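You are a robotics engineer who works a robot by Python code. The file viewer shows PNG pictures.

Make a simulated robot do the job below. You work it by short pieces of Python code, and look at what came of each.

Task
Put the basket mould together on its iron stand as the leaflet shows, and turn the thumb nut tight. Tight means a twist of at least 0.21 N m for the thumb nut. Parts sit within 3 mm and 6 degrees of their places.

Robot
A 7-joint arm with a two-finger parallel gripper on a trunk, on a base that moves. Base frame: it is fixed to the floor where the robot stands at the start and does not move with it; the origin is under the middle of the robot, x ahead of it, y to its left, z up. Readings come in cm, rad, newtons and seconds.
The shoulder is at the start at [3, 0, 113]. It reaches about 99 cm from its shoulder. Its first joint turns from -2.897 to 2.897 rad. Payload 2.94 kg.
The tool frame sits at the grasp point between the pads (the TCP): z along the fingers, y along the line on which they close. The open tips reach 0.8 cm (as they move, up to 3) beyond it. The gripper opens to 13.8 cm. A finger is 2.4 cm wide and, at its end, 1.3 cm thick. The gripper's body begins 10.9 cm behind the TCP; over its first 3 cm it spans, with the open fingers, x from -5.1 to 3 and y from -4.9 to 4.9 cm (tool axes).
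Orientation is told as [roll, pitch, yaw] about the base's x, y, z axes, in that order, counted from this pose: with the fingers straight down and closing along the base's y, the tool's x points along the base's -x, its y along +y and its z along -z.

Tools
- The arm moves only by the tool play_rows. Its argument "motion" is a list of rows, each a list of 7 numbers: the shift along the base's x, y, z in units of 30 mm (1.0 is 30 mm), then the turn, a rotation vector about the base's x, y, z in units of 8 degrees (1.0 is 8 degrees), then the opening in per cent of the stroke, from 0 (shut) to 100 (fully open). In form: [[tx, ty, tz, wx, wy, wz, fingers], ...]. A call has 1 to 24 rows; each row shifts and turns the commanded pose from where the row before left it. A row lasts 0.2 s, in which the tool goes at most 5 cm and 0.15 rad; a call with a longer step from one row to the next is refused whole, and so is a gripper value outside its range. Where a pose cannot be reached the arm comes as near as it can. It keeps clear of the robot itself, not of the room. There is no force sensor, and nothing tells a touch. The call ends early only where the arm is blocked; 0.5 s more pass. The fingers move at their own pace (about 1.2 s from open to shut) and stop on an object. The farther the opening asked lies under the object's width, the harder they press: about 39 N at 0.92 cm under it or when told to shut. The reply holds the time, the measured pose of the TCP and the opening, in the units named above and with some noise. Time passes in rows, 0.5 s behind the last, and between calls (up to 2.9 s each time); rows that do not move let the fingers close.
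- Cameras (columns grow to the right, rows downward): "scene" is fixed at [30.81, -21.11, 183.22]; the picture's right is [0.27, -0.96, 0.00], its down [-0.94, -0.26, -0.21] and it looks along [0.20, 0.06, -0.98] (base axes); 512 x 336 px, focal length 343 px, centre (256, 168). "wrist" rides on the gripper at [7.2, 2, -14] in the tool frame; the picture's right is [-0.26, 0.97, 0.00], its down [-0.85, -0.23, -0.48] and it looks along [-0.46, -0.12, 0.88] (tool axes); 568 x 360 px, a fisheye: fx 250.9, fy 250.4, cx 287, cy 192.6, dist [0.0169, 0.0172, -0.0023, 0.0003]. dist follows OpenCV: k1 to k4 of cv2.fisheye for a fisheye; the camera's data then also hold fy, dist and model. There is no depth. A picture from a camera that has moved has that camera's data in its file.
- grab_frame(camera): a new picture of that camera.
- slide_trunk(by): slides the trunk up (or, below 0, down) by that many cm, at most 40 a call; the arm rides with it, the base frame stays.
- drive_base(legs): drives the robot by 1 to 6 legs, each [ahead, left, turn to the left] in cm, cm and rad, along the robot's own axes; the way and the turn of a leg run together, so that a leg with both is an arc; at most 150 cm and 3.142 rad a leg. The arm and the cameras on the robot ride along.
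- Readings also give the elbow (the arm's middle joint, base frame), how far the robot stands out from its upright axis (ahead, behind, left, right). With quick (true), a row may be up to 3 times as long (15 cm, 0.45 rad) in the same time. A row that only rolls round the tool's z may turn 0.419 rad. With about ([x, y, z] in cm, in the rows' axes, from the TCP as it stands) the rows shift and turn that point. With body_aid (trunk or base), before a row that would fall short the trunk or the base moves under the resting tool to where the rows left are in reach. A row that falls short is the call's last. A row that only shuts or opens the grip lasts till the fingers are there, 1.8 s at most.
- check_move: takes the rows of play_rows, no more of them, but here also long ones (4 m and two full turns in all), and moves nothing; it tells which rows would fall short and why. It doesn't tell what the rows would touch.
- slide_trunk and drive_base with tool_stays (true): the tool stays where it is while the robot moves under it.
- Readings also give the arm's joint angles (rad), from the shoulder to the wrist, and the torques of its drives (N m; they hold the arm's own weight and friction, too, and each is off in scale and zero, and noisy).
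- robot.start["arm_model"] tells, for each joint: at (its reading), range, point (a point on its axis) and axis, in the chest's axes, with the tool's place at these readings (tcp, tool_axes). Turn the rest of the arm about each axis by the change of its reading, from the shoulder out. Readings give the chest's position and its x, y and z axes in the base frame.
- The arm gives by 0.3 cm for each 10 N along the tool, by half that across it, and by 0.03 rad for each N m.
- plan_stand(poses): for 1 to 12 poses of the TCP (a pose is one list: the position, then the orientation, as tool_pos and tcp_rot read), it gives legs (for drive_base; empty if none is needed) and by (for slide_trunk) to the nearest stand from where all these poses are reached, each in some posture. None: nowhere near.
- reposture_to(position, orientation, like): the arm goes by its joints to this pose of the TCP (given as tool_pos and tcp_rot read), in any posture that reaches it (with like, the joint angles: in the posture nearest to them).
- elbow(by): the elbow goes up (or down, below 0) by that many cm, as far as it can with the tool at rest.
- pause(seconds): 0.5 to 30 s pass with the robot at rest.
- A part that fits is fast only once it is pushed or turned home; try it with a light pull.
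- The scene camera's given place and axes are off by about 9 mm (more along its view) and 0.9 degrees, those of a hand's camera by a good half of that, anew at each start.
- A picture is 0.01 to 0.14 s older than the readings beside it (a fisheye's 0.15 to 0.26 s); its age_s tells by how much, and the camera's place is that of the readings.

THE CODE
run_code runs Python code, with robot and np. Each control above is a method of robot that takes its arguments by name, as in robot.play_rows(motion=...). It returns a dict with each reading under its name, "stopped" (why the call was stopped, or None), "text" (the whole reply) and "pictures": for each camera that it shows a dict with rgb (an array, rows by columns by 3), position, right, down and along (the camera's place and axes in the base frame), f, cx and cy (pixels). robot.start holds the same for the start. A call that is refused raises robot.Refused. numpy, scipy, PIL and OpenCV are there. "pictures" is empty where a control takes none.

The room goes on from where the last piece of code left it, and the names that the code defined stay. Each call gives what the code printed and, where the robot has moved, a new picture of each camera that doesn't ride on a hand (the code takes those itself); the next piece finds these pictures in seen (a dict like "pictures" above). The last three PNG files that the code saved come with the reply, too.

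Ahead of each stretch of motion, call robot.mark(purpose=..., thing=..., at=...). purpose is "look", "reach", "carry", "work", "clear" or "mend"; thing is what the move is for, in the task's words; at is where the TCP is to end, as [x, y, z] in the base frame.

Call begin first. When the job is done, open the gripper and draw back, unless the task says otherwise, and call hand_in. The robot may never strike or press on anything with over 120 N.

Request:
begin()

```text
The code runs in /workdir/runs/start0.
time_s: 0.0
tool_pos: [15.44, -29.97, 116.47]
tcp_rot: [0.0, -0.001, -0.001]
gripper_width: 13.85
joint angles: [0.105, -0.281, -0.883, 1.983, -0.222, 1.346, -0.918]
joint torques: [-0.18, -1.39, 2.1, -9.4, -0.01, 0.05, -0.13]
elbow: [-5.1, -1.78, 147.8]
trunk travel left (down, up): [-35.0, 10.4]
robot x, y, heading: [-0.12, -0.13, 0.0]
stands out: [28.3, 28.3, 28.3, 39.3]
chest position: [0.04, 0.04, 112.91]
chest axes: [[1.0, 0.0, 0.0], [0.0, 1.0, 0.0], [0.0, 0.0, 1.0]]
at 0 s; pictures: scene
```

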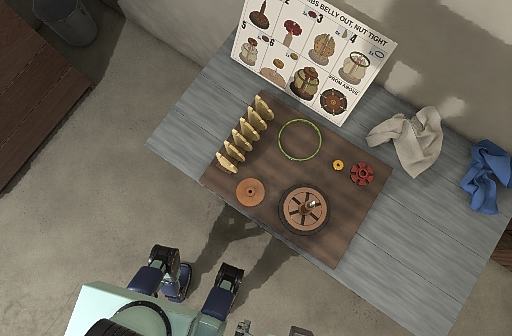

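```python
from PIL import Image
import json
print({k:(v if k not in('pictures','text') else None) for k,v in robot.start.items()})
p=robot.start['pictures']['scene']
print({k:v for k,v in p.items() if k!='rgb'})
im=Image.fromarray(p['rgb']); im.resize((1536,1008),Image.LANCZOS).save('s.png')
im.crop((220,0,410,135)).resize((1520,1080),Image.BICUBIC).save('leaf.png')
r=robot.grab_frame(camera='wrist'); w=r['pictures']['wrist']
print({k:v for k,v in w.items() if k!='rgb'})
Image.fromarray(w['rgb']).resize((1136,720),Image.LANCZOS).save('w.png')
```

```text
{'stopped': None, 'text': None, 'time_s': 0.0, 'tool_pos': [15.44, -29.97, 116.47], 'tcp_rot': [0.0, -0.001, -0.001], 'gripper_width': 13.85, 'joint angles': [0.105, -0.281, -0.883, 1.983, -0.222, 1.346, -0.918], 'joint torques': [-0.18, -1.39, 2.1, -9.4, -0.01, 0.05, -0.13], 'elbow': [-5.1, -1.78, 147.8], 'trunk travel left (down, up)': [-35.0, 10.4], 'robot x, y, heading': [-0.12, -0.13, 0.0], 'stands out': [28.3, 28.3, 28.3, 39.3], 'chest position': [0.04, 0.04, 112.91], 'chest axes': [[1.0, 0.0, 0.0], [0.0, 1.0, 0.0], [0.0, 0.0, 1.0]], 'pictures': None, 'arm_model': {'at': [0.10524, -0.28065, -0.88261, 1.98217, -0.22131, 1.346, -0.91804], 'range': [[-2.86234, 2.86234], [-1.46608, 2.05949], [-2.56563, 2.56563], [0.03491, 2.56563], [-2.86234, 2.86234], [-2.00713, 2.00713], [-3.00197, 3.00197]], 'point': [[3.0, 0.0, -14.0], [3.0, 0.0, 0.0], [0.03, 0.31, 10.38], [-5.12, -1.8, 35.19], [1.37, -11.52, 35.95], [15.46, -29.95, 30.65], [15.46, -29.95, 23.65]], 'axis': [[0.0, 0.0, -1.0], [0.1051, 0.9945, 0.0], [-0.2755, 0.0291, 0.9609], [0.8048, 0.5537, 0.214], [0.5921, -0.7745, -0.2229], [0.7944, 0.6073, -0.0001], [0.0, -0.0001, -1.0]], 'slides': [False, False, False, False, False, False, False], 'tcp': [15.46, -29.95, 3.45],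 'tool_axes': [[-1.0, 0.0, 0.0], [0.0, 1.0, -0.0001], [0.0, -0.0001, -1.0]]}}
{'position': array([ 30.81, -21.11, 183.22]), 'right': array([ 0.2707, -0.9627,  0.    ]), 'down': array([-0.9406, -0.2645, -0.213 ]), 'along': array([ 0.205 ,  0.0577, -0.9771]), 'f': 342.8, 'cx': 256.0, 'cy': 168.0, 'age_s': 0.046}
{'position': array([  8.21, -28.04, 130.23]), 'right': array([0.2622, 0.9651, 0.001 ]), 'down': array([ 0.8487, -0.2311,  0.4757]), 'along': array([ 0.4594, -0.1239, -0.8796]), 'f': 250.9, 'cx': 287.0, 'cy': 192.6, 'fy': 250.4, 'dist': array([ 0.0169,  0.0172, -0.0023,  0.0003]), 'model': 'fisheye', 'age_s': 0.229}
at 0 s; pictures: s.png, leaf.png, w.png
```

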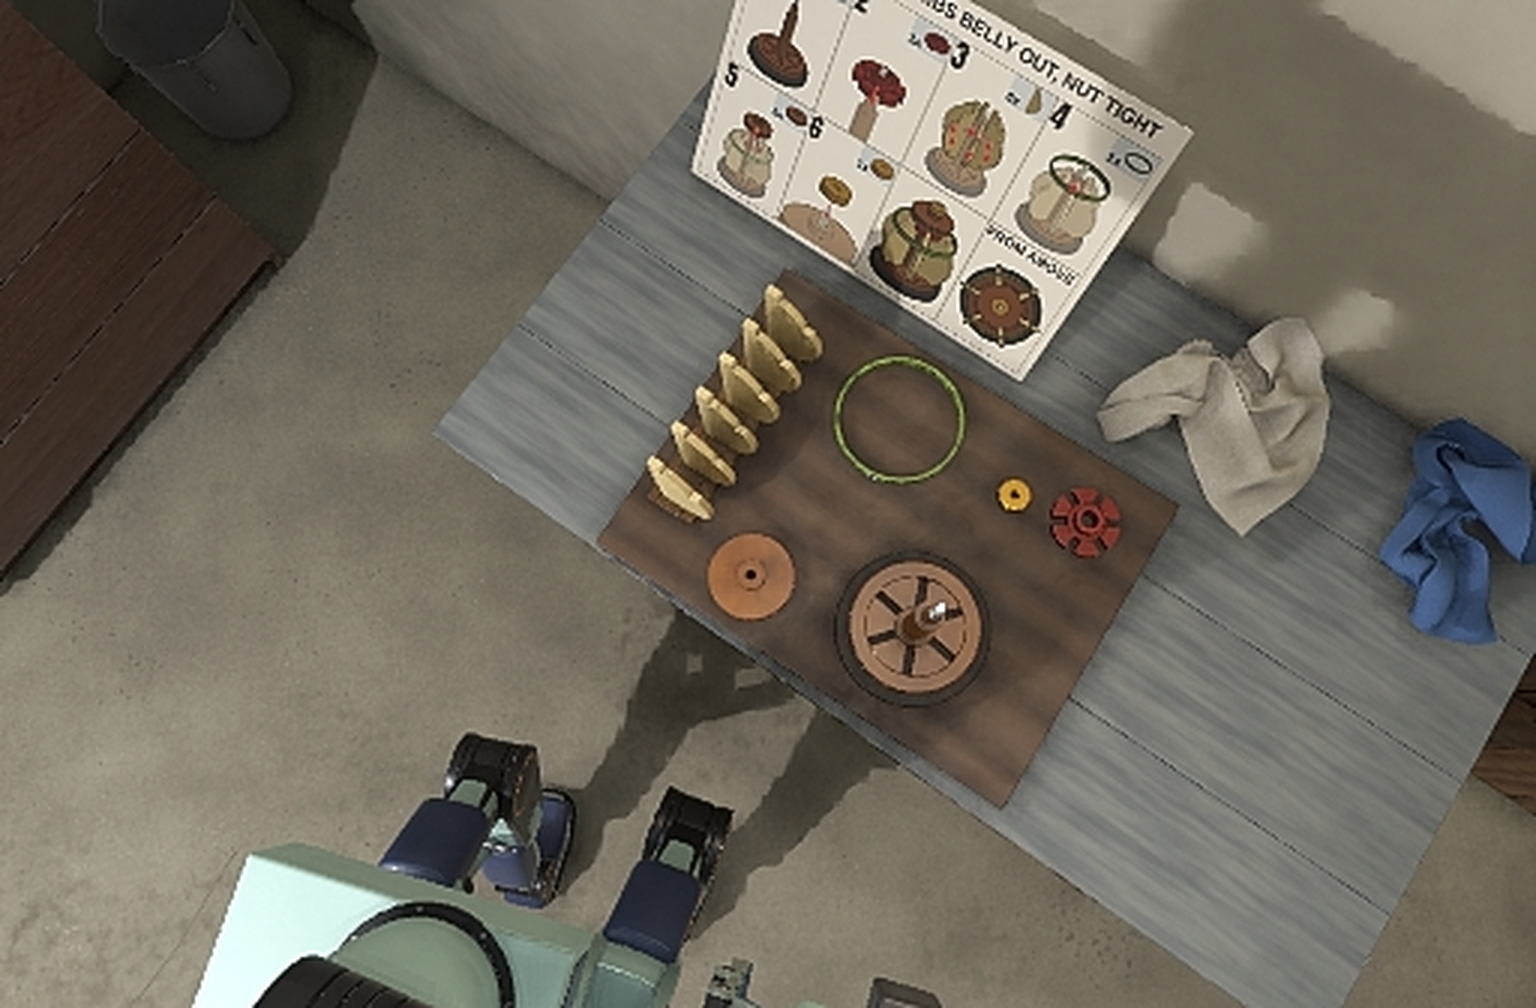

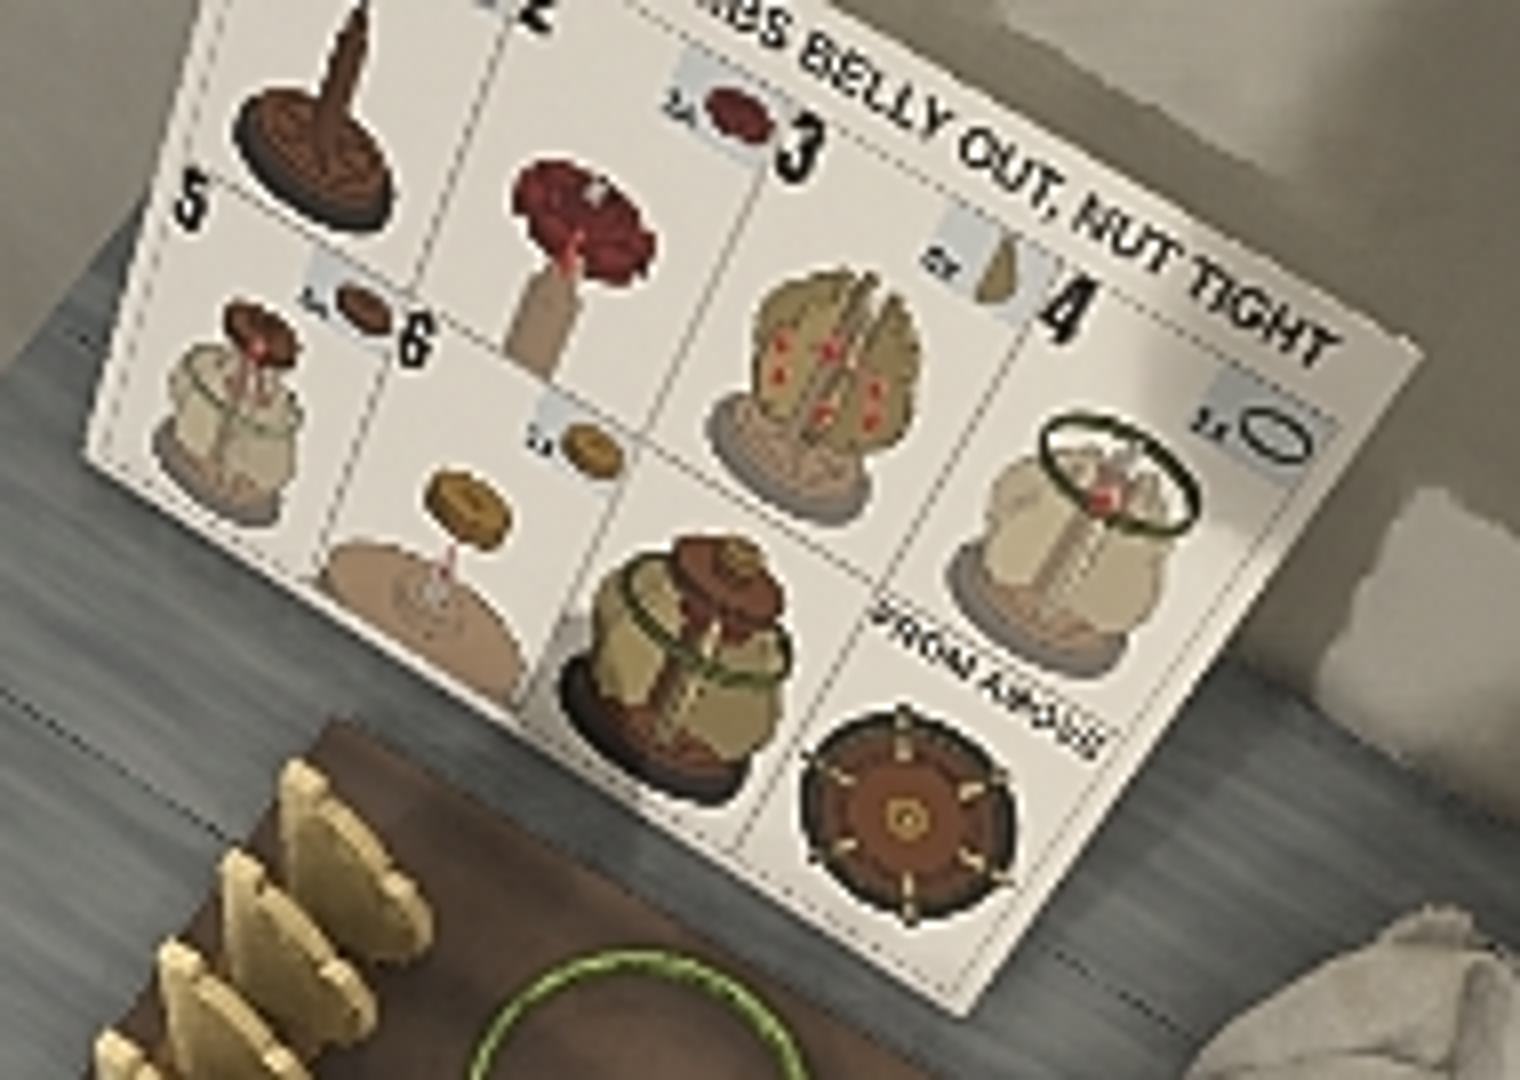

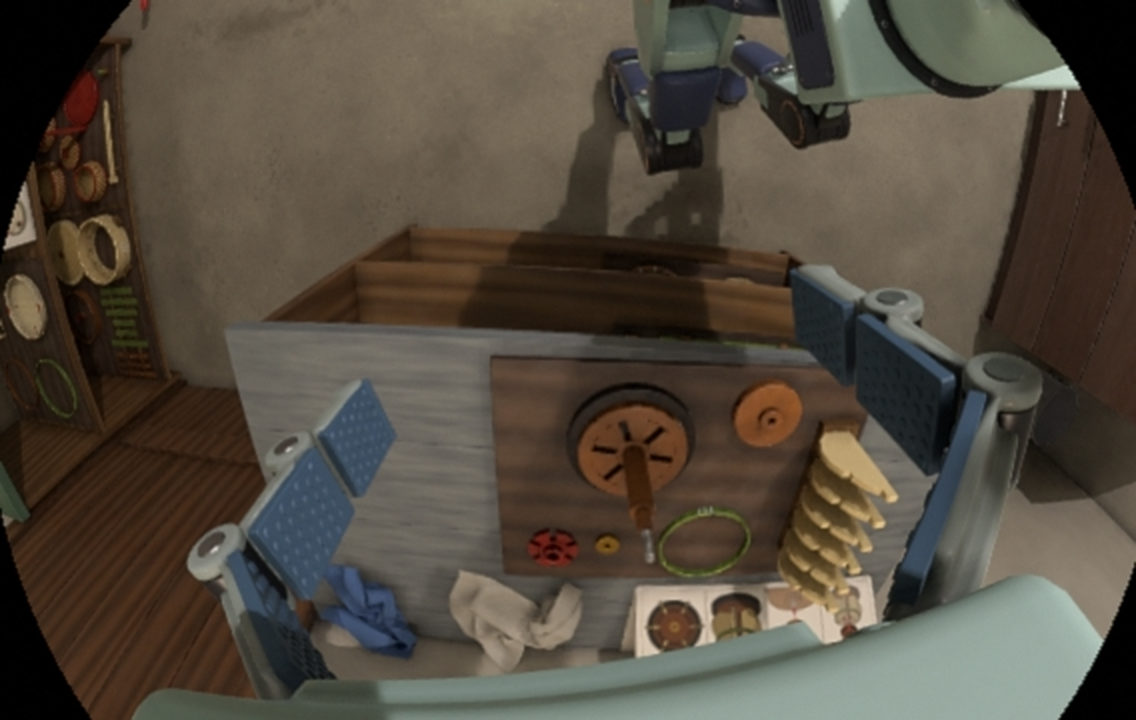

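```python
import cv2
def grab(cam,n=6):
    ps=[robot.grab_frame(camera=cam)['pictures'][cam] for i in range(n)]
    d=dict(ps[-1]); d['rgb']=np.mean([p['rgb'].astype(float) for p in ps],0)
    for k in ('position','right','down','along'):
        d[k]=np.mean([p[k] for p in ps],0)
    return d
def zoom(p,box,s,name,grid=True,gamma=1.0,step=10):
    from PIL import ImageDraw
    x0,y0,x1,y1=box
    a=np.clip(p['rgb'],0,255)/255.
    a=a**gamma
    a=(a*255).astype(np.float32)
    # pixel centre coordinates are integers
    M=np.array([[1/s,0,x0+0.5/s-0.5],[0,1/s,y0+0.5/s-0.5]])
    o=cv2.warpAffine(a,M,(int((x1-x0)*s),int((y1-y0)*s)),flags=cv2.INTER_CUBIC|cv2.WARP_INVERSE_MAP)
    im=Image.fromarray(np.clip(o,0,255).astype(np.uint8))
    if grid:
        d=ImageDraw.Draw(im)
        for x in range((x0//step+1)*step,x1,step):
            X=(x-x0+.5)*s; d.line([X,0,X,8],fill=(255,255,0)); d.text((X+2,8),str(x),fill=(255,255,0))
        for y in range((y0//step+1)*step,y1,step):
            Y=(y-y0+.5)*s; d.line([0,Y,8,Y],fill=(255,255,0)); d.text((10,Y-5),str(y),fill=(255,255,0))
    if name: im.save(name)
    return im
S0=grab('scene',12); W0=grab('wrist',12)
print(robot.grab_frame(camera='scene')['text'])
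zoom(S0,(195,85,400,245),7,'a.png')
zoom(W0,(240,170,460,330),7,'b.png')
```

```text
taken
at 0 s; pictures: a.png, b.png
```

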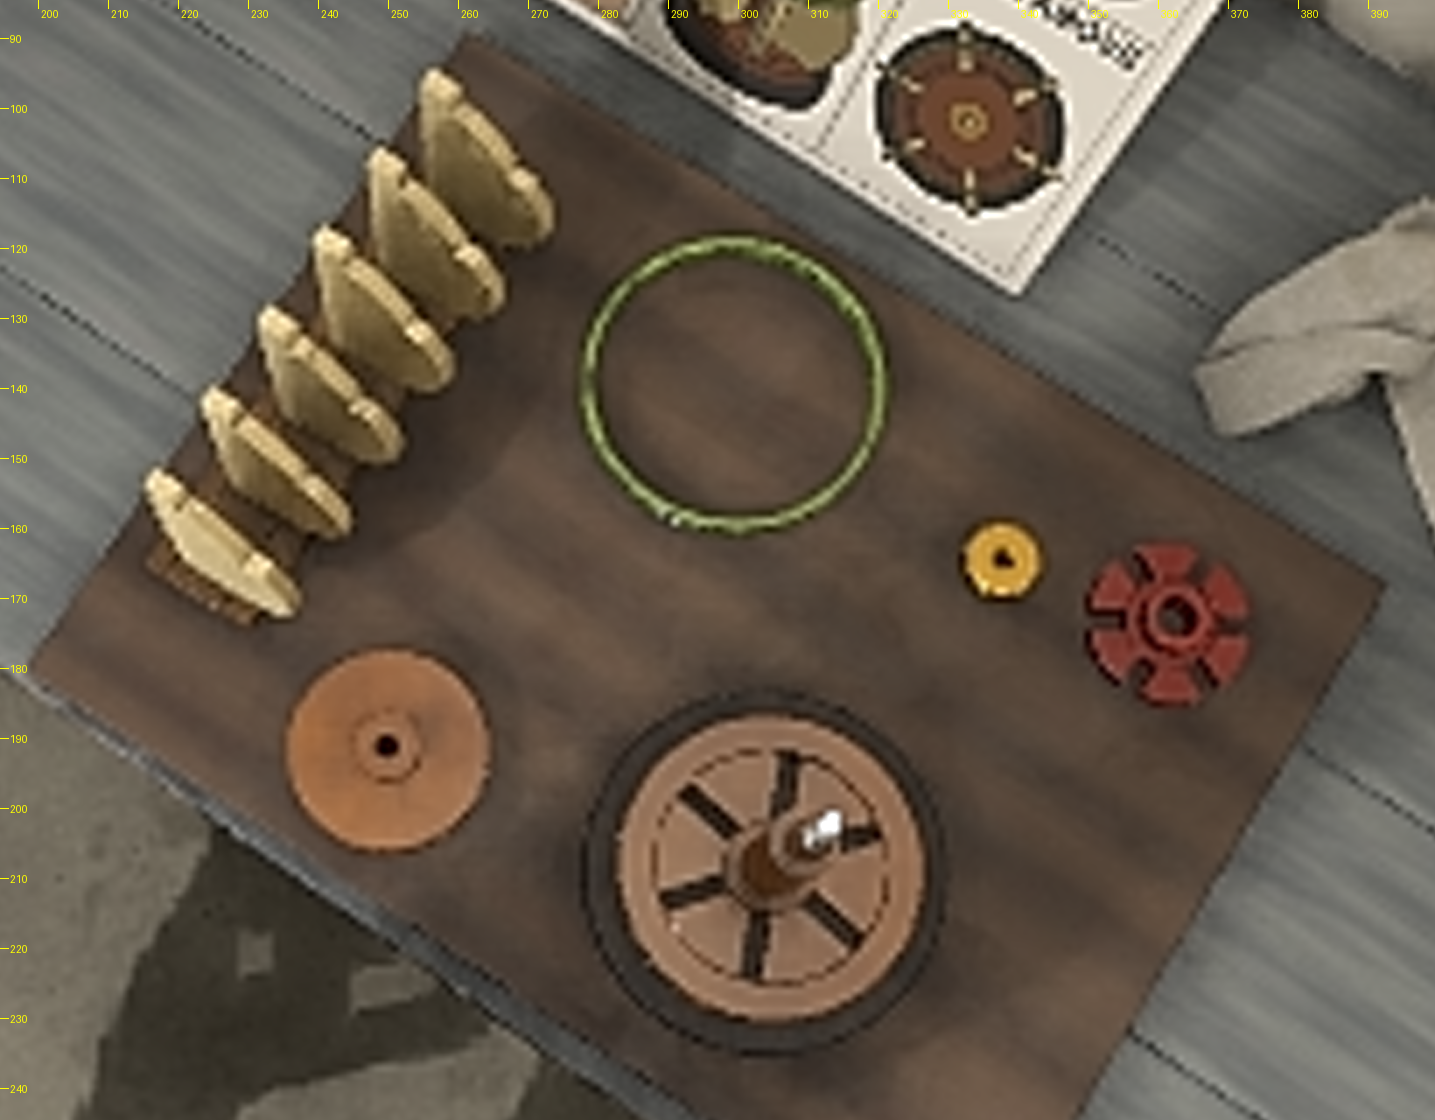

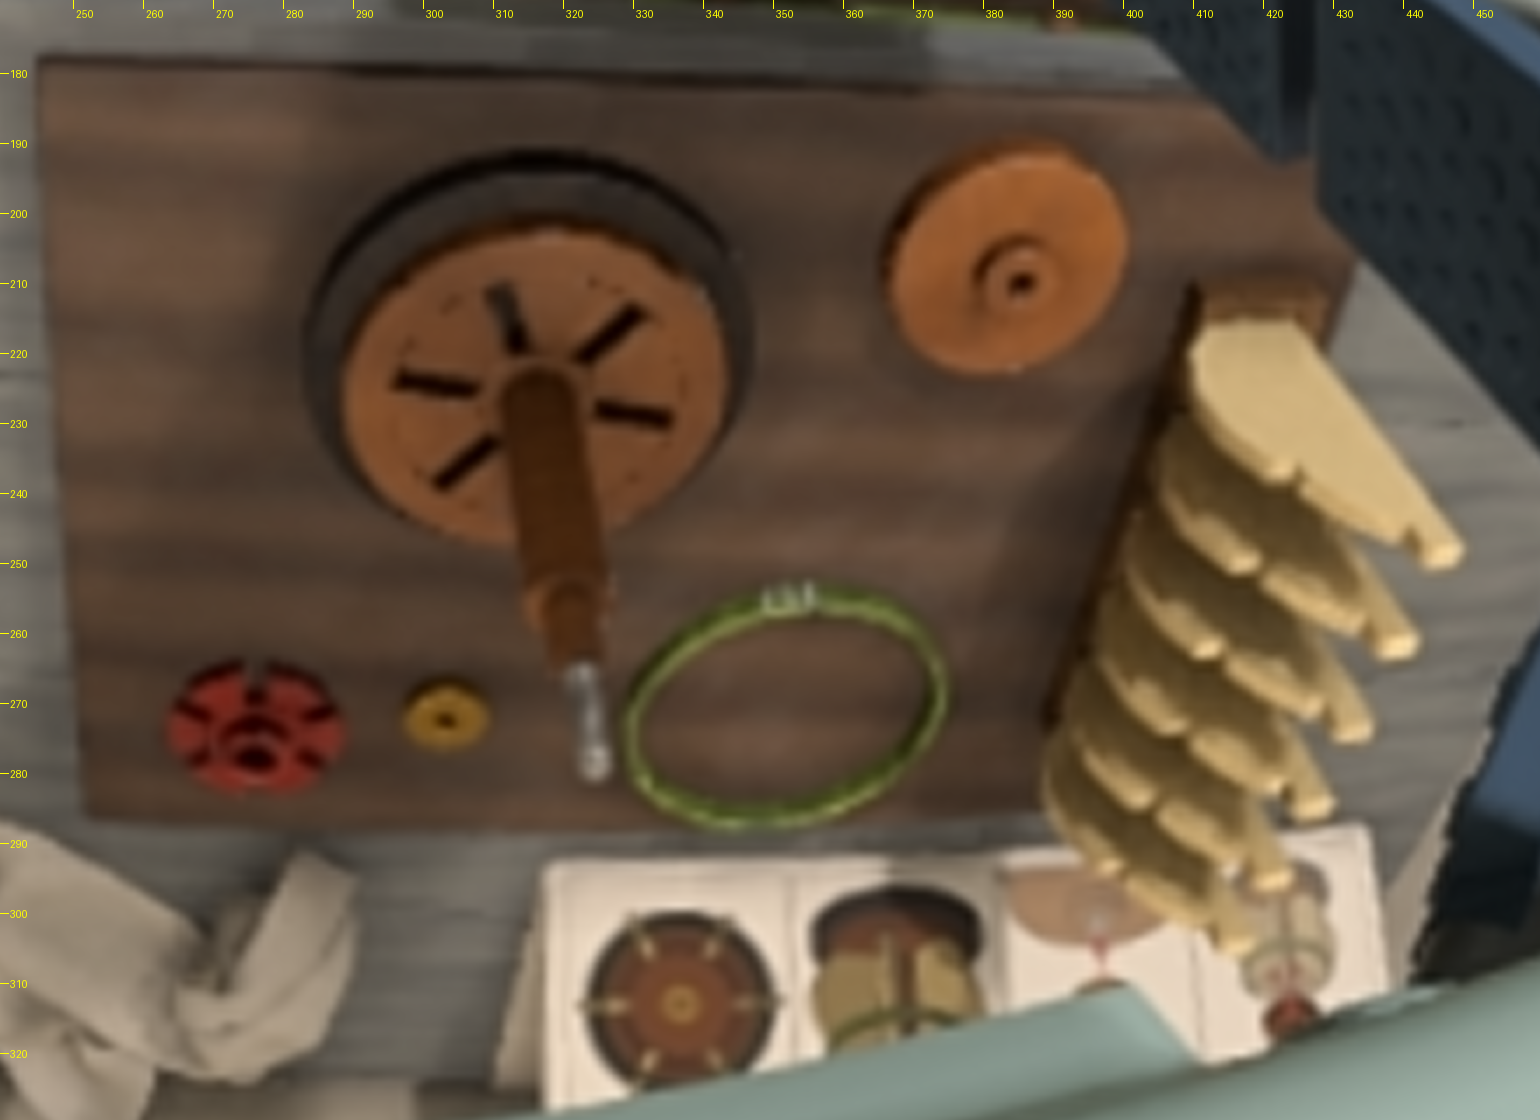

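```python
np.set_printoptions(precision=2,suppress=True,linewidth=150)
def ray(p,u,v):
    if p.get('model')=='fisheye':
        x=(u-p['cx'])/p['f']; y=(v-p['cy'])/p['fy']; td=np.hypot(x,y); k=p['dist']; t=td
        for i in range(20):
            t=td/(1+k[0]*t**2+k[1]*t**4+k[2]*t**6+k[3]*t**8)
        s=np.sin(t)/max(td,1e-9); d=np.array([x*s,y*s,np.cos(t)])
    else:
        d=np.array([(u-p['cx'])/p['f'],(v-p['cy'])/p['f'],1.])
    D=d[0]*p['right']+d[1]*p['down']+d[2]*p['along']
    return p['position'],D/np.linalg.norm(D)
def proj(p,P):
    P=np.asarray(P,float); d=P-p['position']
    x=d@p['right'];y=d@p['down'];z=d@p['along']
    if p.get('model')=='fisheye':
        r=np.hypot(x,y); t=np.arctan2(r,z);k=p['dist']
        td=t*(1+k[0]*t**2+k[1]*t**4+k[2]*t**6+k[3]*t**8)
        return np.stack([p['cx']+p['f']*td*x/np.maximum(r,1e-9),p['cy']+p['fy']*td*y/np.maximum(r,1e-9)],-1)
    return np.stack([p['cx']+p['f']*x/z,p['cy']+p['f']*y/z],-1)
def onz(p,u,v,z):
    o,d=ray(p,u,v); return o+d*(z-o[2])/d[2]
def tri(*obs):
    A=np.zeros((3,3));b=np.zeros(3);R=[]
    for p,u,v in obs:
        o,d=ray(p,u,v);M=np.eye(3)-np.outer(d,d);A+=M;b+=M@o;R.append((o,M))
    X=np.linalg.solve(A,b)
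    return X,[round(float(np.linalg.norm(M@(X-o))),2) for o,M in R]
pairs={'cap hole':((249.7,191),(385.3,209.7)),'nut':((337.8,164.3),(303.2,272.3)),'red':((362.7,172.7),(276,277.7)),
'rodtip':((312.7,202.5),(324.5,278.5)),'board far right':((392.5,168),(251.3,286.3)),'ringjoin':((290.7,158.3),(352.3,255)),
'rib1 top':((217.2,153.5),(445.5,248)),'rib2':((225.3,142),(439,261)),'rib3':((233.3,130.3),(433,273)),'rib4':((241,119),(427,284)),'rib5':((249,107.5),(421,294.5)),'rib6':((256.5,96.5),(415.5,304)),
'slotend a':((288.8,213.3),(340,210)),'board near right':((334.5,269),(245,178.5)),'leaflet corner':((340,126.7),(317.3,292.7))}
for k,(a,b) in pairs.items(): print(k,*tri((S0,*a),(W0,*b)))
```

```text
cap hole [ 44.4  -14.3   82.09] [1.0, 1.0]
nut [ 60.23 -38.13  80.63] [0.77, 0.77]
red [ 59.59 -45.91  81.34] [0.71, 0.71]
rodtip [ 43.84 -31.21  98.99] [0.71, 0.71]
board far right [ 64.33 -55.36  78.77] [0.55, 0.55]
ringjoin [ 58.1  -23.7   80.26] [0.84, 0.84]
rib1 top [50.02 -3.9  94.3 ] [0.98, 0.98]
rib2 [53.74 -5.07 94.26] [0.95, 0.95]
rib3 [57.54 -6.19 94.21] [0.95, 0.95]
rib4 [61.29 -7.33 94.17] [0.9, 0.9]
rib5 [65.16 -8.54 94.16] [0.86, 0.86]
rib6 [68.88 -9.72 94.21] [0.8, 0.8]
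slotend a [ 40.94 -26.15  83.02] [1.93, 1.93]
board near right [ 29.89 -45.05  76.49] [0.75, 0.75]
leaflet corner [ 72.95 -36.33  78.83] [0.83, 0.83]
at 0 s; pictures: none, as the robot has not moved
```

```python
r=robot.grab_frame(camera='wrist'); print(r.keys())
for i in range(4):
    w=robot.grab_frame(camera='wrist')['pictures']['wrist']; print(w['position'].tolist(),w['right'].tolist(),w['along'].tolist(),w['age_s'])
poses=[[59.6,-46,81,0,0,-0.3],[60.2,-38,80,0,0,-0.3],[69,-12,90,0,0,1.27],[69,-12,108,0,0,1.27],[50,-6,90,0,0,1.27],[42,-30,103,0,0,0],[42,-30,95,0,0,0],[63,-27,80,0,0,0],[44.4,-14.3,81,0,0,0],[37,-30,90,0,0,0]]
print(robot.plan_stand(poses=poses))
# table edge
for uv in [(145,145),(230,200),(260,226),(400,315)]: print(onz(S0,*uv,78.5))
for uv in [(199,180),(334.5,269),(392.5,168),(262,89.5)]: print(onz(S0,*uv,79.3))
zoom(S0,(225,0,400,130),8,'a.png',grid=False)
```

```text
dict_keys(['stopped', 'text', 'taken', 'pictures'])
[8.21, -28.04, 130.23] [0.2622, 0.9651, 0.001] [0.4594, -0.1239, -0.8796] 0.229
[8.21, -28.04, 130.23] [0.2622, 0.9651, 0.001] [0.4594, -0.1239, -0.8796] 0.229
[8.21, -28.04, 130.23] [0.2622, 0.9651, 0.001] [0.4594, -0.1239, -0.8796] 0.229
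[8.21, -28.04, 130.23] [0.2622, 0.9651, 0.001] [0.4594, -0.1239, -0.8796] 0.229
{'stopped': None, 'text': 'legs: [[7.5, -7.5, 0.0]]\nby: 0.0', 'legs': [[7.5, -7.5, 0.0]], 'by': 0.0, 'pictures': {}}
[50.44 21.   78.5 ]
[40.96 -9.97 78.5 ]
[ 35.88 -20.93  78.5 ]
[ 22.51 -66.21  78.5 ]
[44.22  0.9  79.3 ]
[ 29.8  -45.16  79.3 ]
[ 64.08 -55.74  79.3 ]
[78.4  -9.76 79.3 ]
at 0 s; pictures: scene, a.png
```

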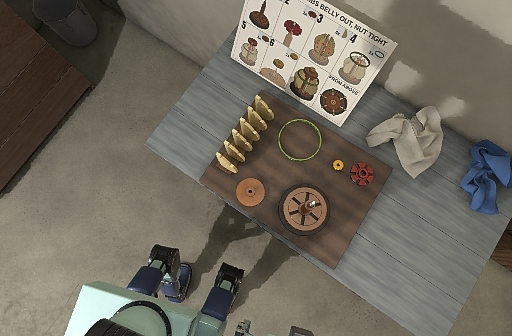

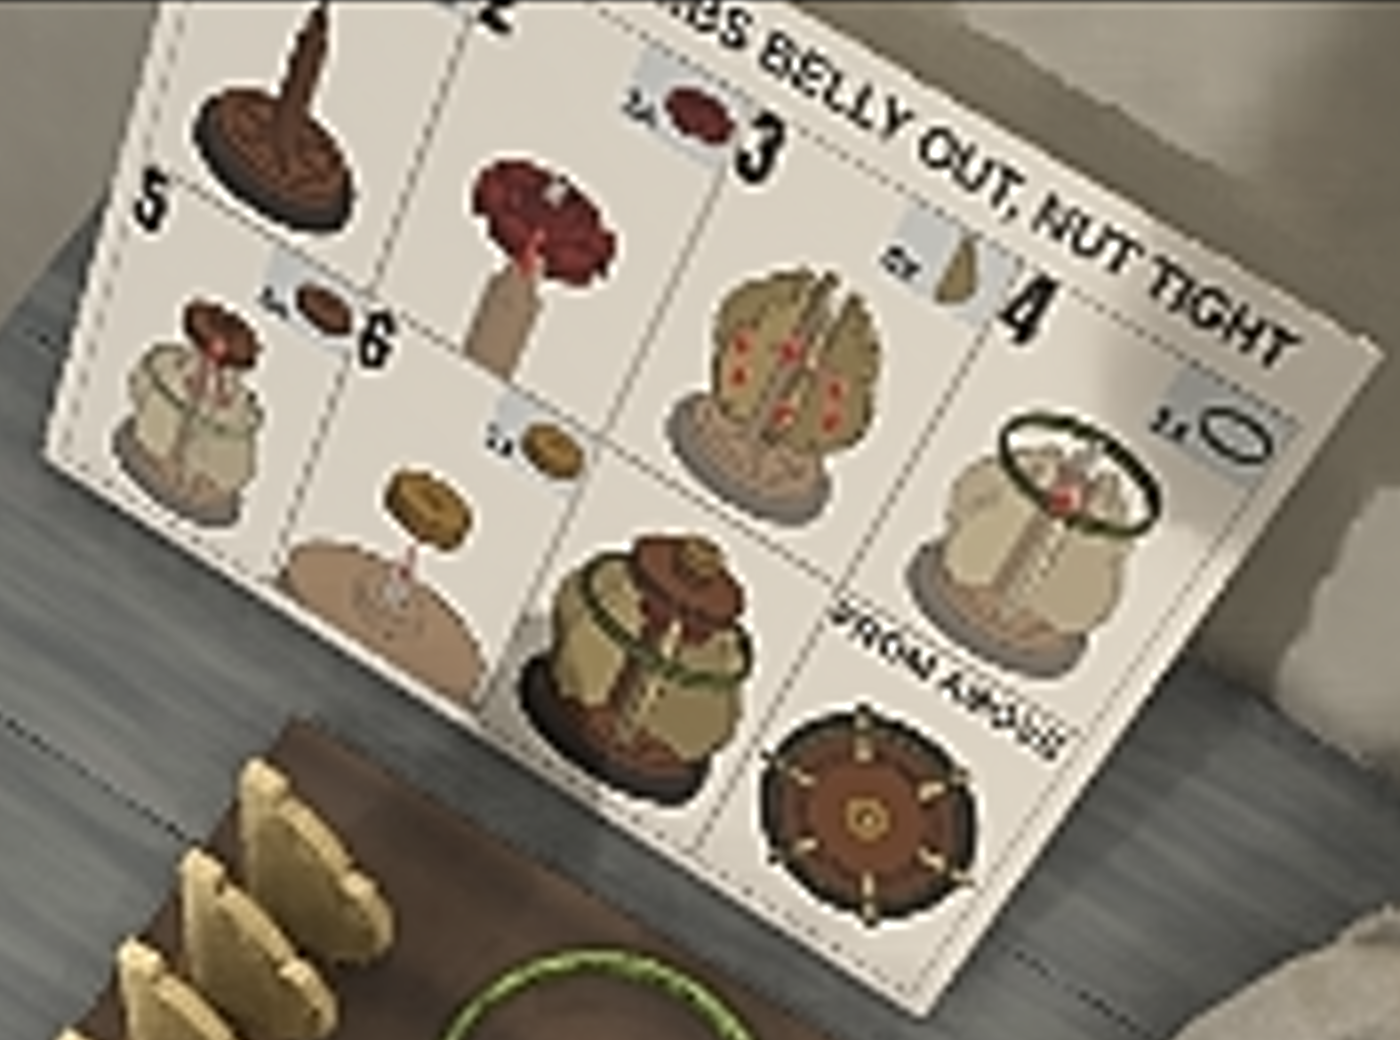

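```python
from scipy.spatial.transform import Rotation as Rot, Slerp
R0=np.diag([-1.,1,-1])
def Rm(rpy): return Rot.from_euler('xyz',rpy).as_matrix()@R0
def rpy_of(R): return Rot.from_matrix(R@R0).as_euler('xyz')
class St: pass
st=St(); st.last=robot.start; st.g=100
V={}
W0['tp']=np.array(robot.start['tool_pos']);W0['tr']=np.array(robot.start['tcp_rot']);V['w0']=W0
def show(r):
    print('t',r['time_s'],'pos',r['tool_pos'],'rot',r['tcp_rot'],'grip',r['gripper_width'],'stopped',r['stopped'])
    print('  q',r['joint angles'],'tau',r['joint torques'],'chest',r['chest position'])
def snap(name,save=True):
    w=dict(robot.grab_frame(camera='wrist')['pictures']['wrist']); w['rgb']=w['rgb'].astype(float)
    w['tp']=np.array(st.last['tool_pos']);w['tr']=np.array(st.last['tcp_rot']);w['g']=st.last['gripper_width'];w['q']=st.last['joint angles']
    w['cp']=st.p.copy();w['cR']=st.R.copy()
    V[name]=w
    if save: zoom(w,(0,0,568,360),2.5,'w.png',step=20)
    return w
robot.mark(purpose='reach',thing='red notched collar',at=[59.6,-46,82])
r=robot.drive_base(legs=[[4,-13,0]]); st.last=r; print(r['text'])
st.p=np.array(r['tool_pos']); st.R=Rm(r['tcp_rot'])
snap('w1')
```

```text
time_s: 2.7
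tool_pos: [19.65, -42.74, 116.37]
tcp_rot: [-0.002, 0.0, 0.004]
gripper_width: 13.85
joint angles: [-0.08, -0.36, -0.991, 1.983, -0.305, 1.372, -0.819]
joint torques: [0.28, 0.18, 2.98, -9.01, -0.11, -0.04, -0.09]
elbow: [-3.29, -16.61, 147.41]
trunk travel left (down, up): [-35.0, 10.4]
robot x, y, heading: [4.27, -12.76, -0.001]
stands out: [28.3, 28.3, 28.3, 39.2]
chest position: [4.15, -12.86, 113.13]
chest axes: [[1.0, 0.0042, 0.0], [-0.0042, 1.0, -0.0002], [0.0, 0.0002, 1.0]]
at 3 s; pictures: scene, w.png
```

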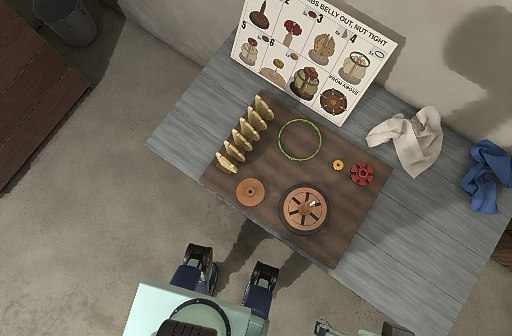

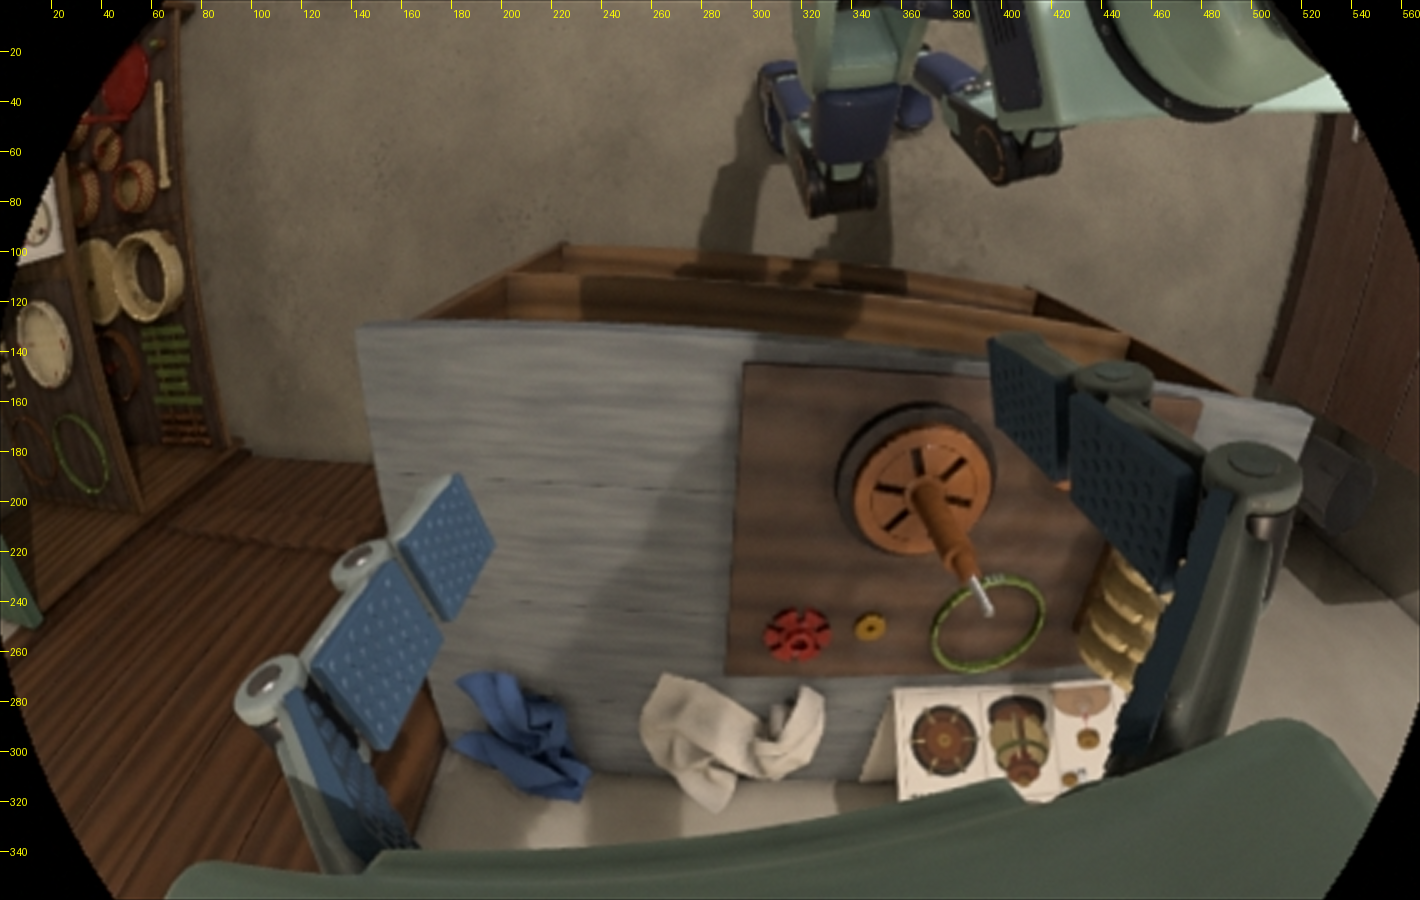

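```python
def path_rows(wps,vmax=3.5,wmax=0.13,p0=None,Rs=None,g0=None,minrows=2,ease=True,smooth=True):
    # wps: list of (pos,R,g); smooth flowing path through the waypoints
    P=[st.p if p0 is None else p0];RR=[st.R if Rs is None else Rs];G=[st.g if g0 is None else g0]
    for p,R,g in wps:
        P.append(np.array(p,float));RR.append(RR[-1] if R is None else R);G.append(G[-1] if g is None else g)
    P=np.array(P);rots=Rot.from_matrix(np.array(RR))
    L=[max(np.linalg.norm(P[i+1]-P[i])/vmax,(rots[i+1]*rots[i].inv()).magnitude()/wmax,1e-3) for i in range(len(P)-1)]
    T=np.r_[0,np.cumsum(L)]
    n=max(minrows,int(np.ceil(T[-1]+(1.5 if ease else 0))))
    v=np.ones(n)
    if ease and n>=4: v[0]=v[-1]=0.35; v[1]=min(v[1],0.8); v[-2]=min(v[-2],0.75)
    while (v/v.sum()*T[-1]).max()>1.1:
        n+=1;v=np.insert(v,len(v)//2,1)
    s=np.clip(np.r_[0,np.cumsum(v)]/v.sum()*T[-1],0,T[-1])
    ps=np.stack([np.interp(s,T,P[:,i]) for i in range(3)],1);rs=Slerp(T,rots)(s);gs=np.interp(s,T,G)
    rows=[]
    for i in range(n):
        rows.append([*((ps[i+1]-ps[i])/3),*(np.degrees((rs[i+1]*rs[i].inv()).as_rotvec())/8),float(gs[i+1])])
    return [[float(x) for x in r] for r in rows]
def play(rows,**kw):
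    for i in range(0,len(rows),24):
        rr=rows[i:i+24]
        r=robot.play_rows(motion=rr,**kw); st.last=r
        for x in rr:
            st.p=st.p+np.array(x[:3])*3; st.R=Rot.from_rotvec(np.radians(np.array(x[3:6])*8)).as_matrix()@st.R; st.g=x[6]
        if r['stopped']: print('STOPPED',r['text']); break
    show(r)
    e=np.array(r['tool_pos'])-st.p; er=Rot.from_matrix(Rm(r['tcp_rot'])@st.R.T).as_rotvec()
    print('  cmd',st.p,np.round(rpy_of(st.R),3).tolist(),'err',e,np.round(er,4).tolist())
    return r
def go(*wps,**kw): return play(path_rows(list(wps),**kw))
def chk(*wps,**kw):
    rows=path_rows(list(wps),**kw); print(len(rows),robot.check_move(motion=rows[:24])['text'])
def Y(deg): return Rm([0,0,np.radians(deg)])
chk(([41,-39,105],Y(10),60),([59.6,-46,95],Y(0),45),([59.6,-46,82],Y(0),45))
go(([41,-39,105],Y(10),60))
snap('w2')
```

```text
19 every row is in reach
t 5.0 pos [41.14, -38.92, 105.01] rot [-0.004, 0.003, 0.172] grip 8.23 stopped None
  q [-0.152, 0.344, -0.97, 1.897, 0.321, 1.066, -1.117] tau [-0.34, -10.47, -2.6, -8.43, -0.02, -0.04, -0.18] chest [4.15, -12.91, 113.13]
  cmd [ 41. -39. 105.] [0.0, 0.0, 0.175] err [0.14 0.08 0.01] [-0.0045, 0.0023, -0.0025]
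at 5 s; pictures: scene, w.png
```

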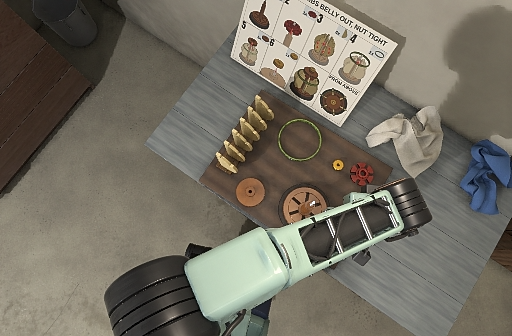

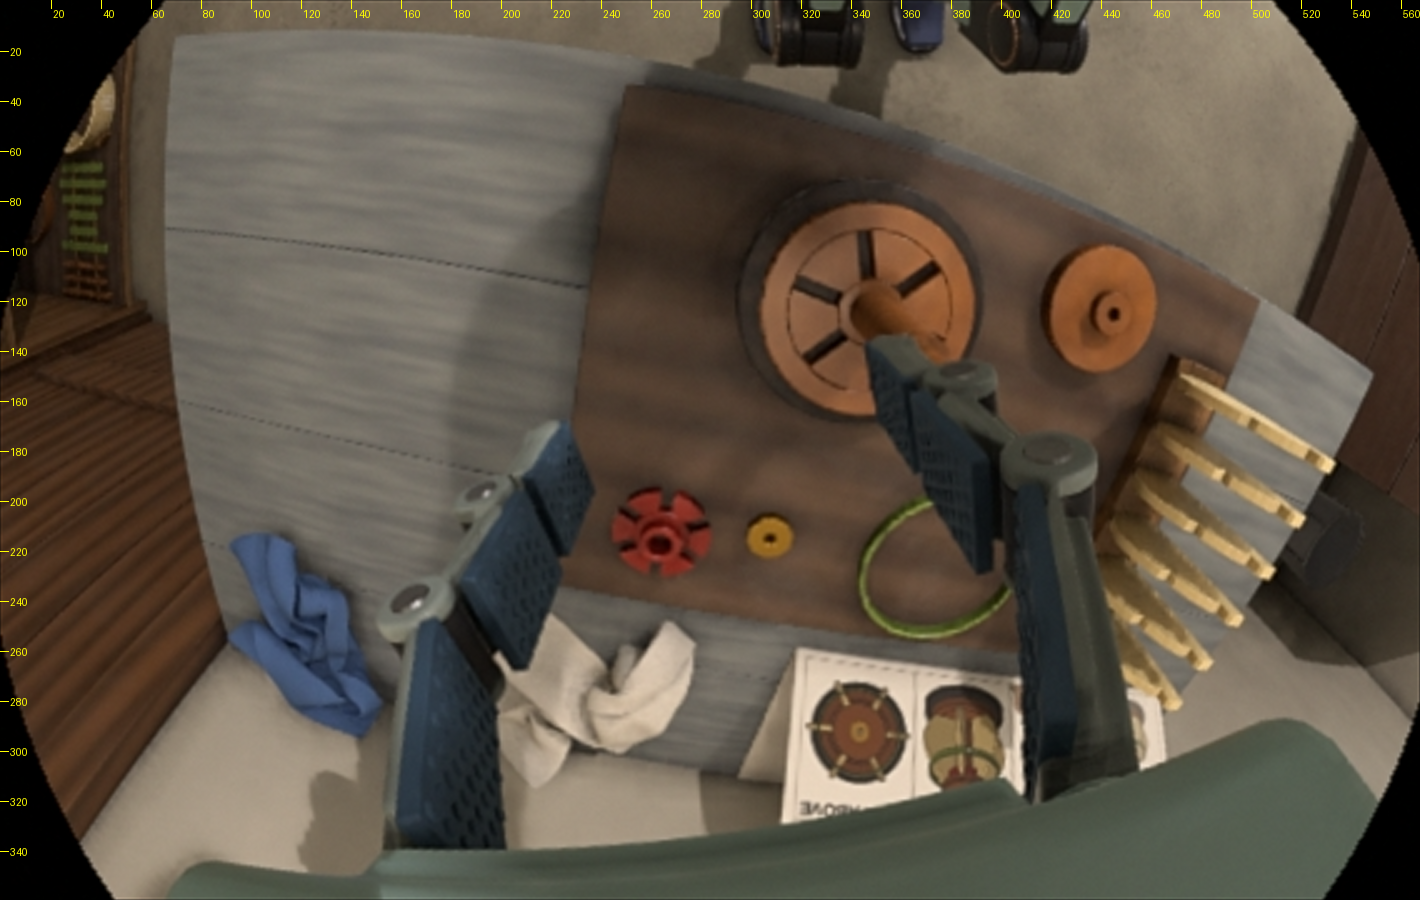

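```python
zoom(V['w2'],(280,60,480,180),7,'a.png')
zoom(V['w2'],(235,180,335,245),12,'b.png',step=5)
zoom(V['w1'],(285,150,445,280),8,'c.png')
for k in V:
    w=V[k];R=Rm(w['tr']);print(k,R.T@(w['position']-w['tp']),np.round(R.T@w['right'],4).tolist(),np.round(R.T@w['along'],4).tolist())
```

```text
w0 [  7.22   1.92 -13.77] [-0.2612, 0.9654, -0.0007] [-0.4586, -0.1234, 0.8801]
w1 [  7.38   1.93 -13.93] [-0.2605, 0.9655, -0.0016] [-0.4583, -0.1222, 0.8803]
w2 [  7.46   1.73 -13.9 ] [-0.2609, 0.9654, -0.0006] [-0.4596, -0.1236, 0.8794]
at 5 s; pictures: a.png, b.png, c.png
```

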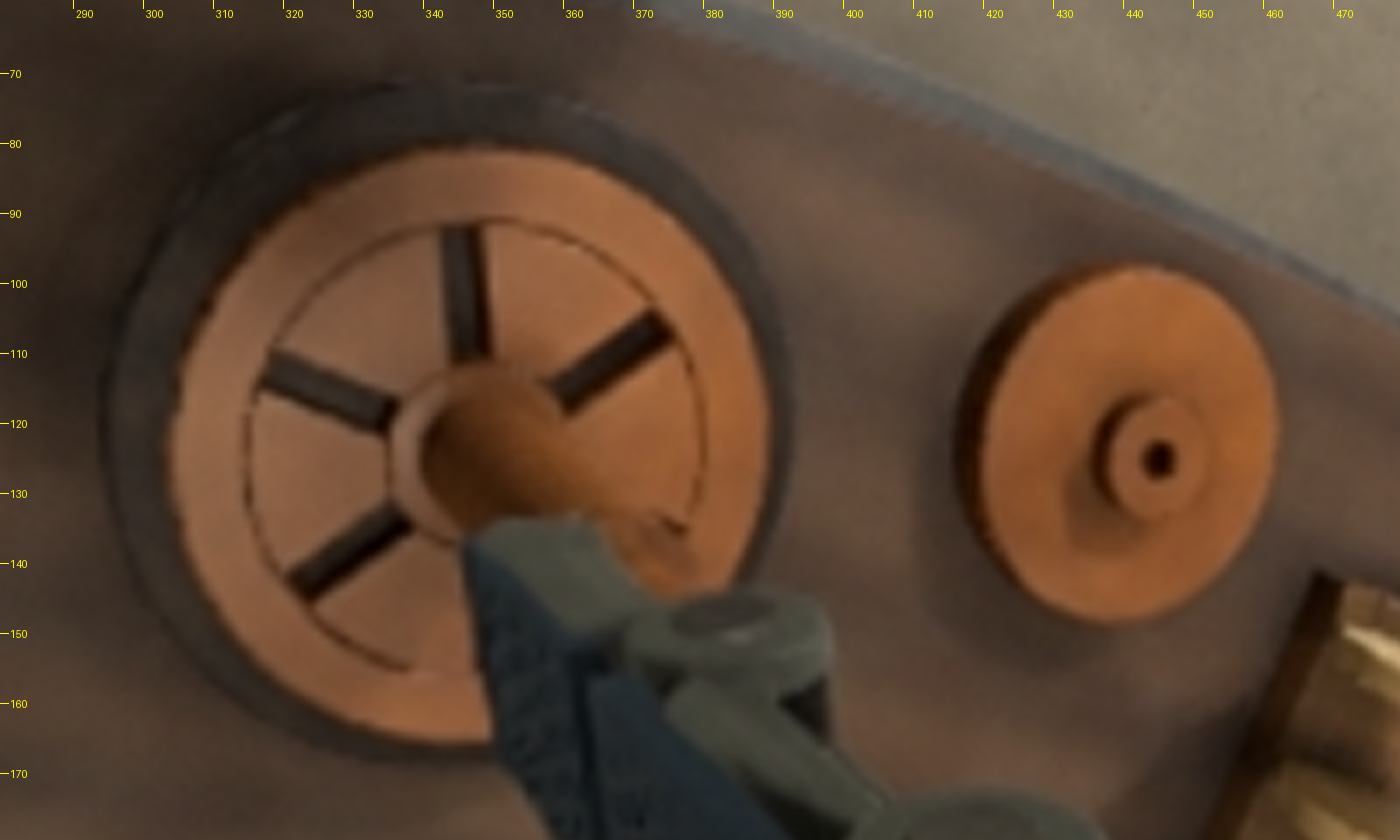

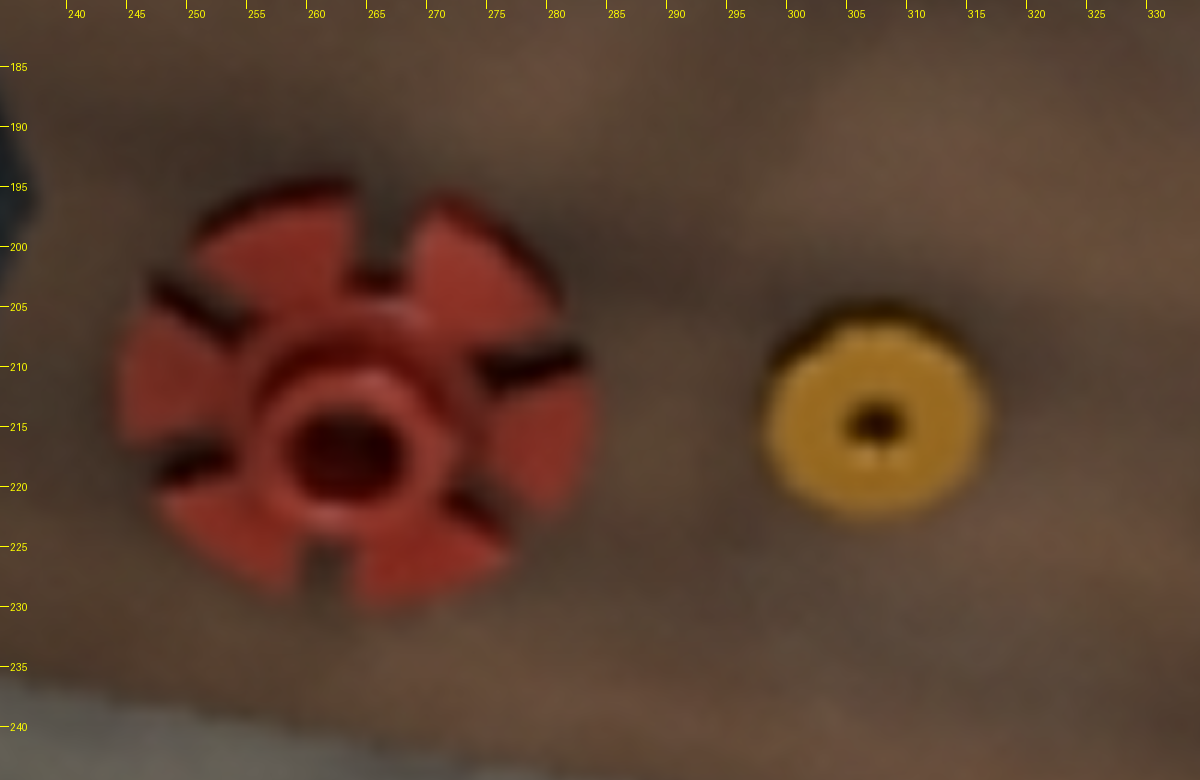

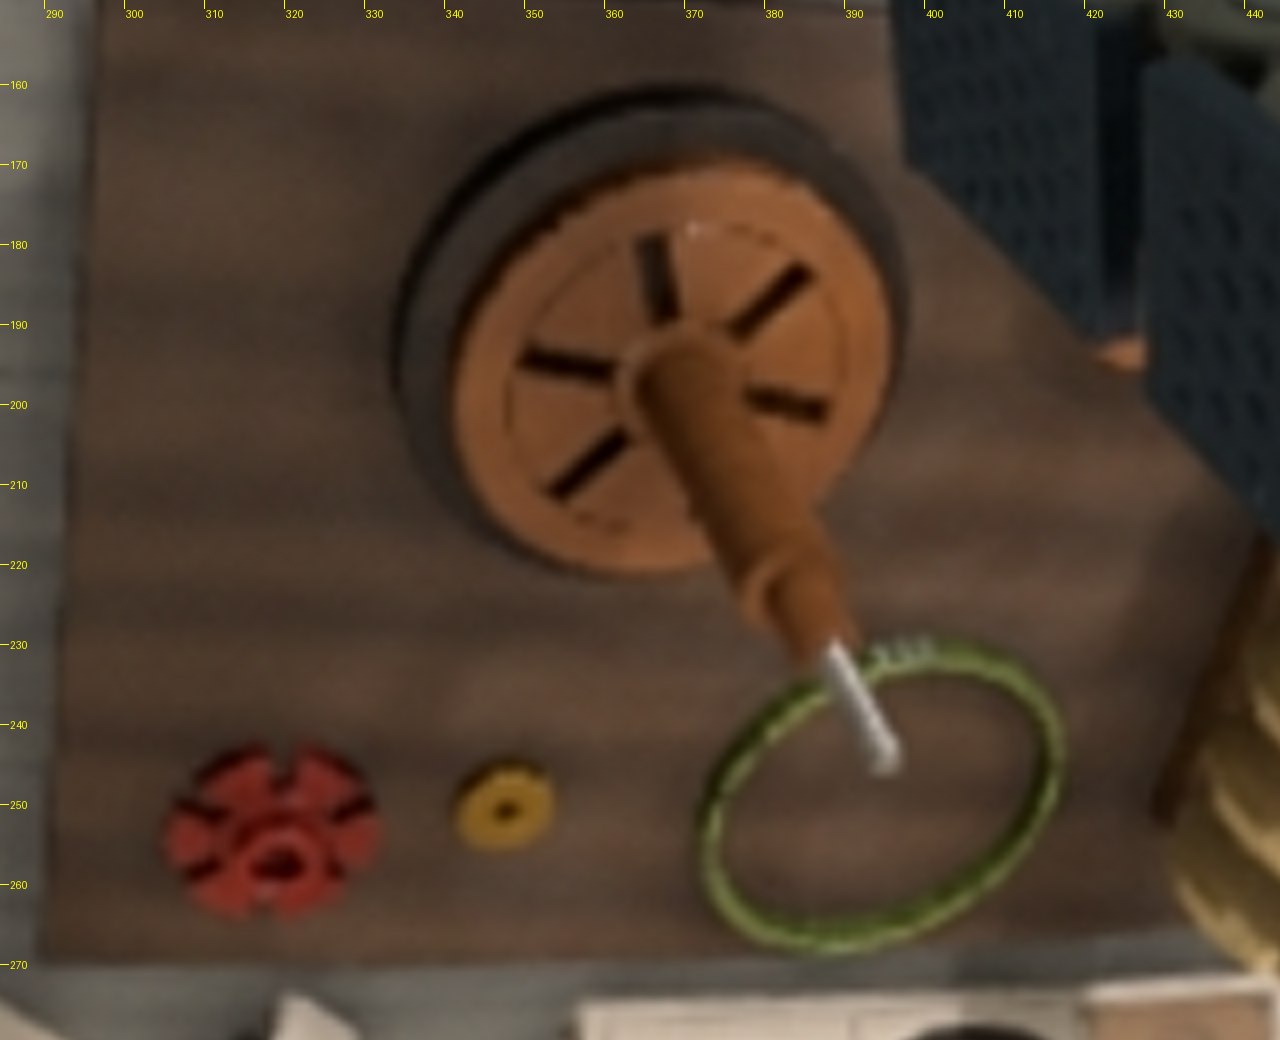

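```python
w0,w1,w2=V['w0'],V['w1'],V['w2']
print('red',tri((w0,276,277.7),(w1,319.3,257.5),(w2,263.4,217.5)))
print('nut',tri((w0,303.2,272.3),(w1,347.8,250.8),(w2,307.5,214.8)))
print('cap',tri((w0,385.3,209.7),(w2,445.2,125)))
print('tip',tri((w0,324.5,278.5),(w1,395,244)))
sl0=[(310.7,210.3),(331,213.7),(335,229.6),(302,238.8),(295.7,223.7)]
sl1=[(365.8,178.7),(385.3,183),(388,201),(353.3,211.5),(349.6,194)]
sl2=[(345.3,91.7),(374.5,105.8),None,(322.5,143.7),(317.5,112)]
for a,b,c in zip(sl0,sl1,sl2):
    o=[(w0,*a),(w1,*b)]+([(w2,*c)] if c else [])
    print(tri(*o))
for uv in [(267,196),(282,208.5),(278.5,224),(261,229.5),(246.3,218.5),(248.5,202.5)]:
    P=onz(w2,*uv,80.); print(P)
```

```text
red (array([ 56.54, -44.34,  84.08]), [0.16, 0.23, 0.33])
nut (array([ 57.36, -36.94,  83.09]), [0.15, 0.27, 0.31])
cap (array([ 42.49, -14.06,  83.96]), [0.15, 0.15])
tip (array([ 41.25, -30.35, 101.05]), [0.07, 0.07])
(array([ 37.18, -30.74,  84.84]), [0.24, 0.26, 0.29])
(array([ 39.26, -26.59,  84.81]), [0.22, 0.28, 0.28])
(array([ 42.9 , -26.46,  86.2 ]), [0.09, 0.09])
(array([ 44.4 , -34.33,  84.86]), [0.15, 0.16, 0.18])
(array([ 39.76, -34.69,  84.94]), [0.17, 0.26, 0.3])
[ 54.77 -44.12  80.  ]
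[ 57.62 -41.72  80.  ]
[ 61.03 -42.74  80.  ]
[ 62.05 -46.27  80.  ]
[ 59.27 -48.69  80.  ]
[ 55.82 -47.66  80.  ]
at 5 s; pictures: none, as the robot has not moved
```

```python
robot.mark(purpose='reach',thing='red notched collar',at=[57,-44.5,83])
go(([56.5,-44.6,91],Y(-15),42))
snap('w3')
zoom(V['w3'],(220,80,400,220),8,'b.png',step=10)
```

```text
t 7.0 pos [56.48, -44.63, 90.96] rot [0.002, 0.0, -0.262] grip 5.8 stopped None
  q [0.11, 0.955, -0.792, 1.388, 0.712, 1.098, -0.752] tau [-0.59, -20.03, -4.95, -7.18, 0.1, 0.0, -0.17] chest [4.15, -12.91, 113.11]
  cmd [ 56.5 -44.6  91. ] [0.0, 0.0, -0.262] err [-0.02 -0.03 -0.04] [0.0019, -0.0005, -0.0002]
at 7 s; pictures: scene, w.png, b.png
```

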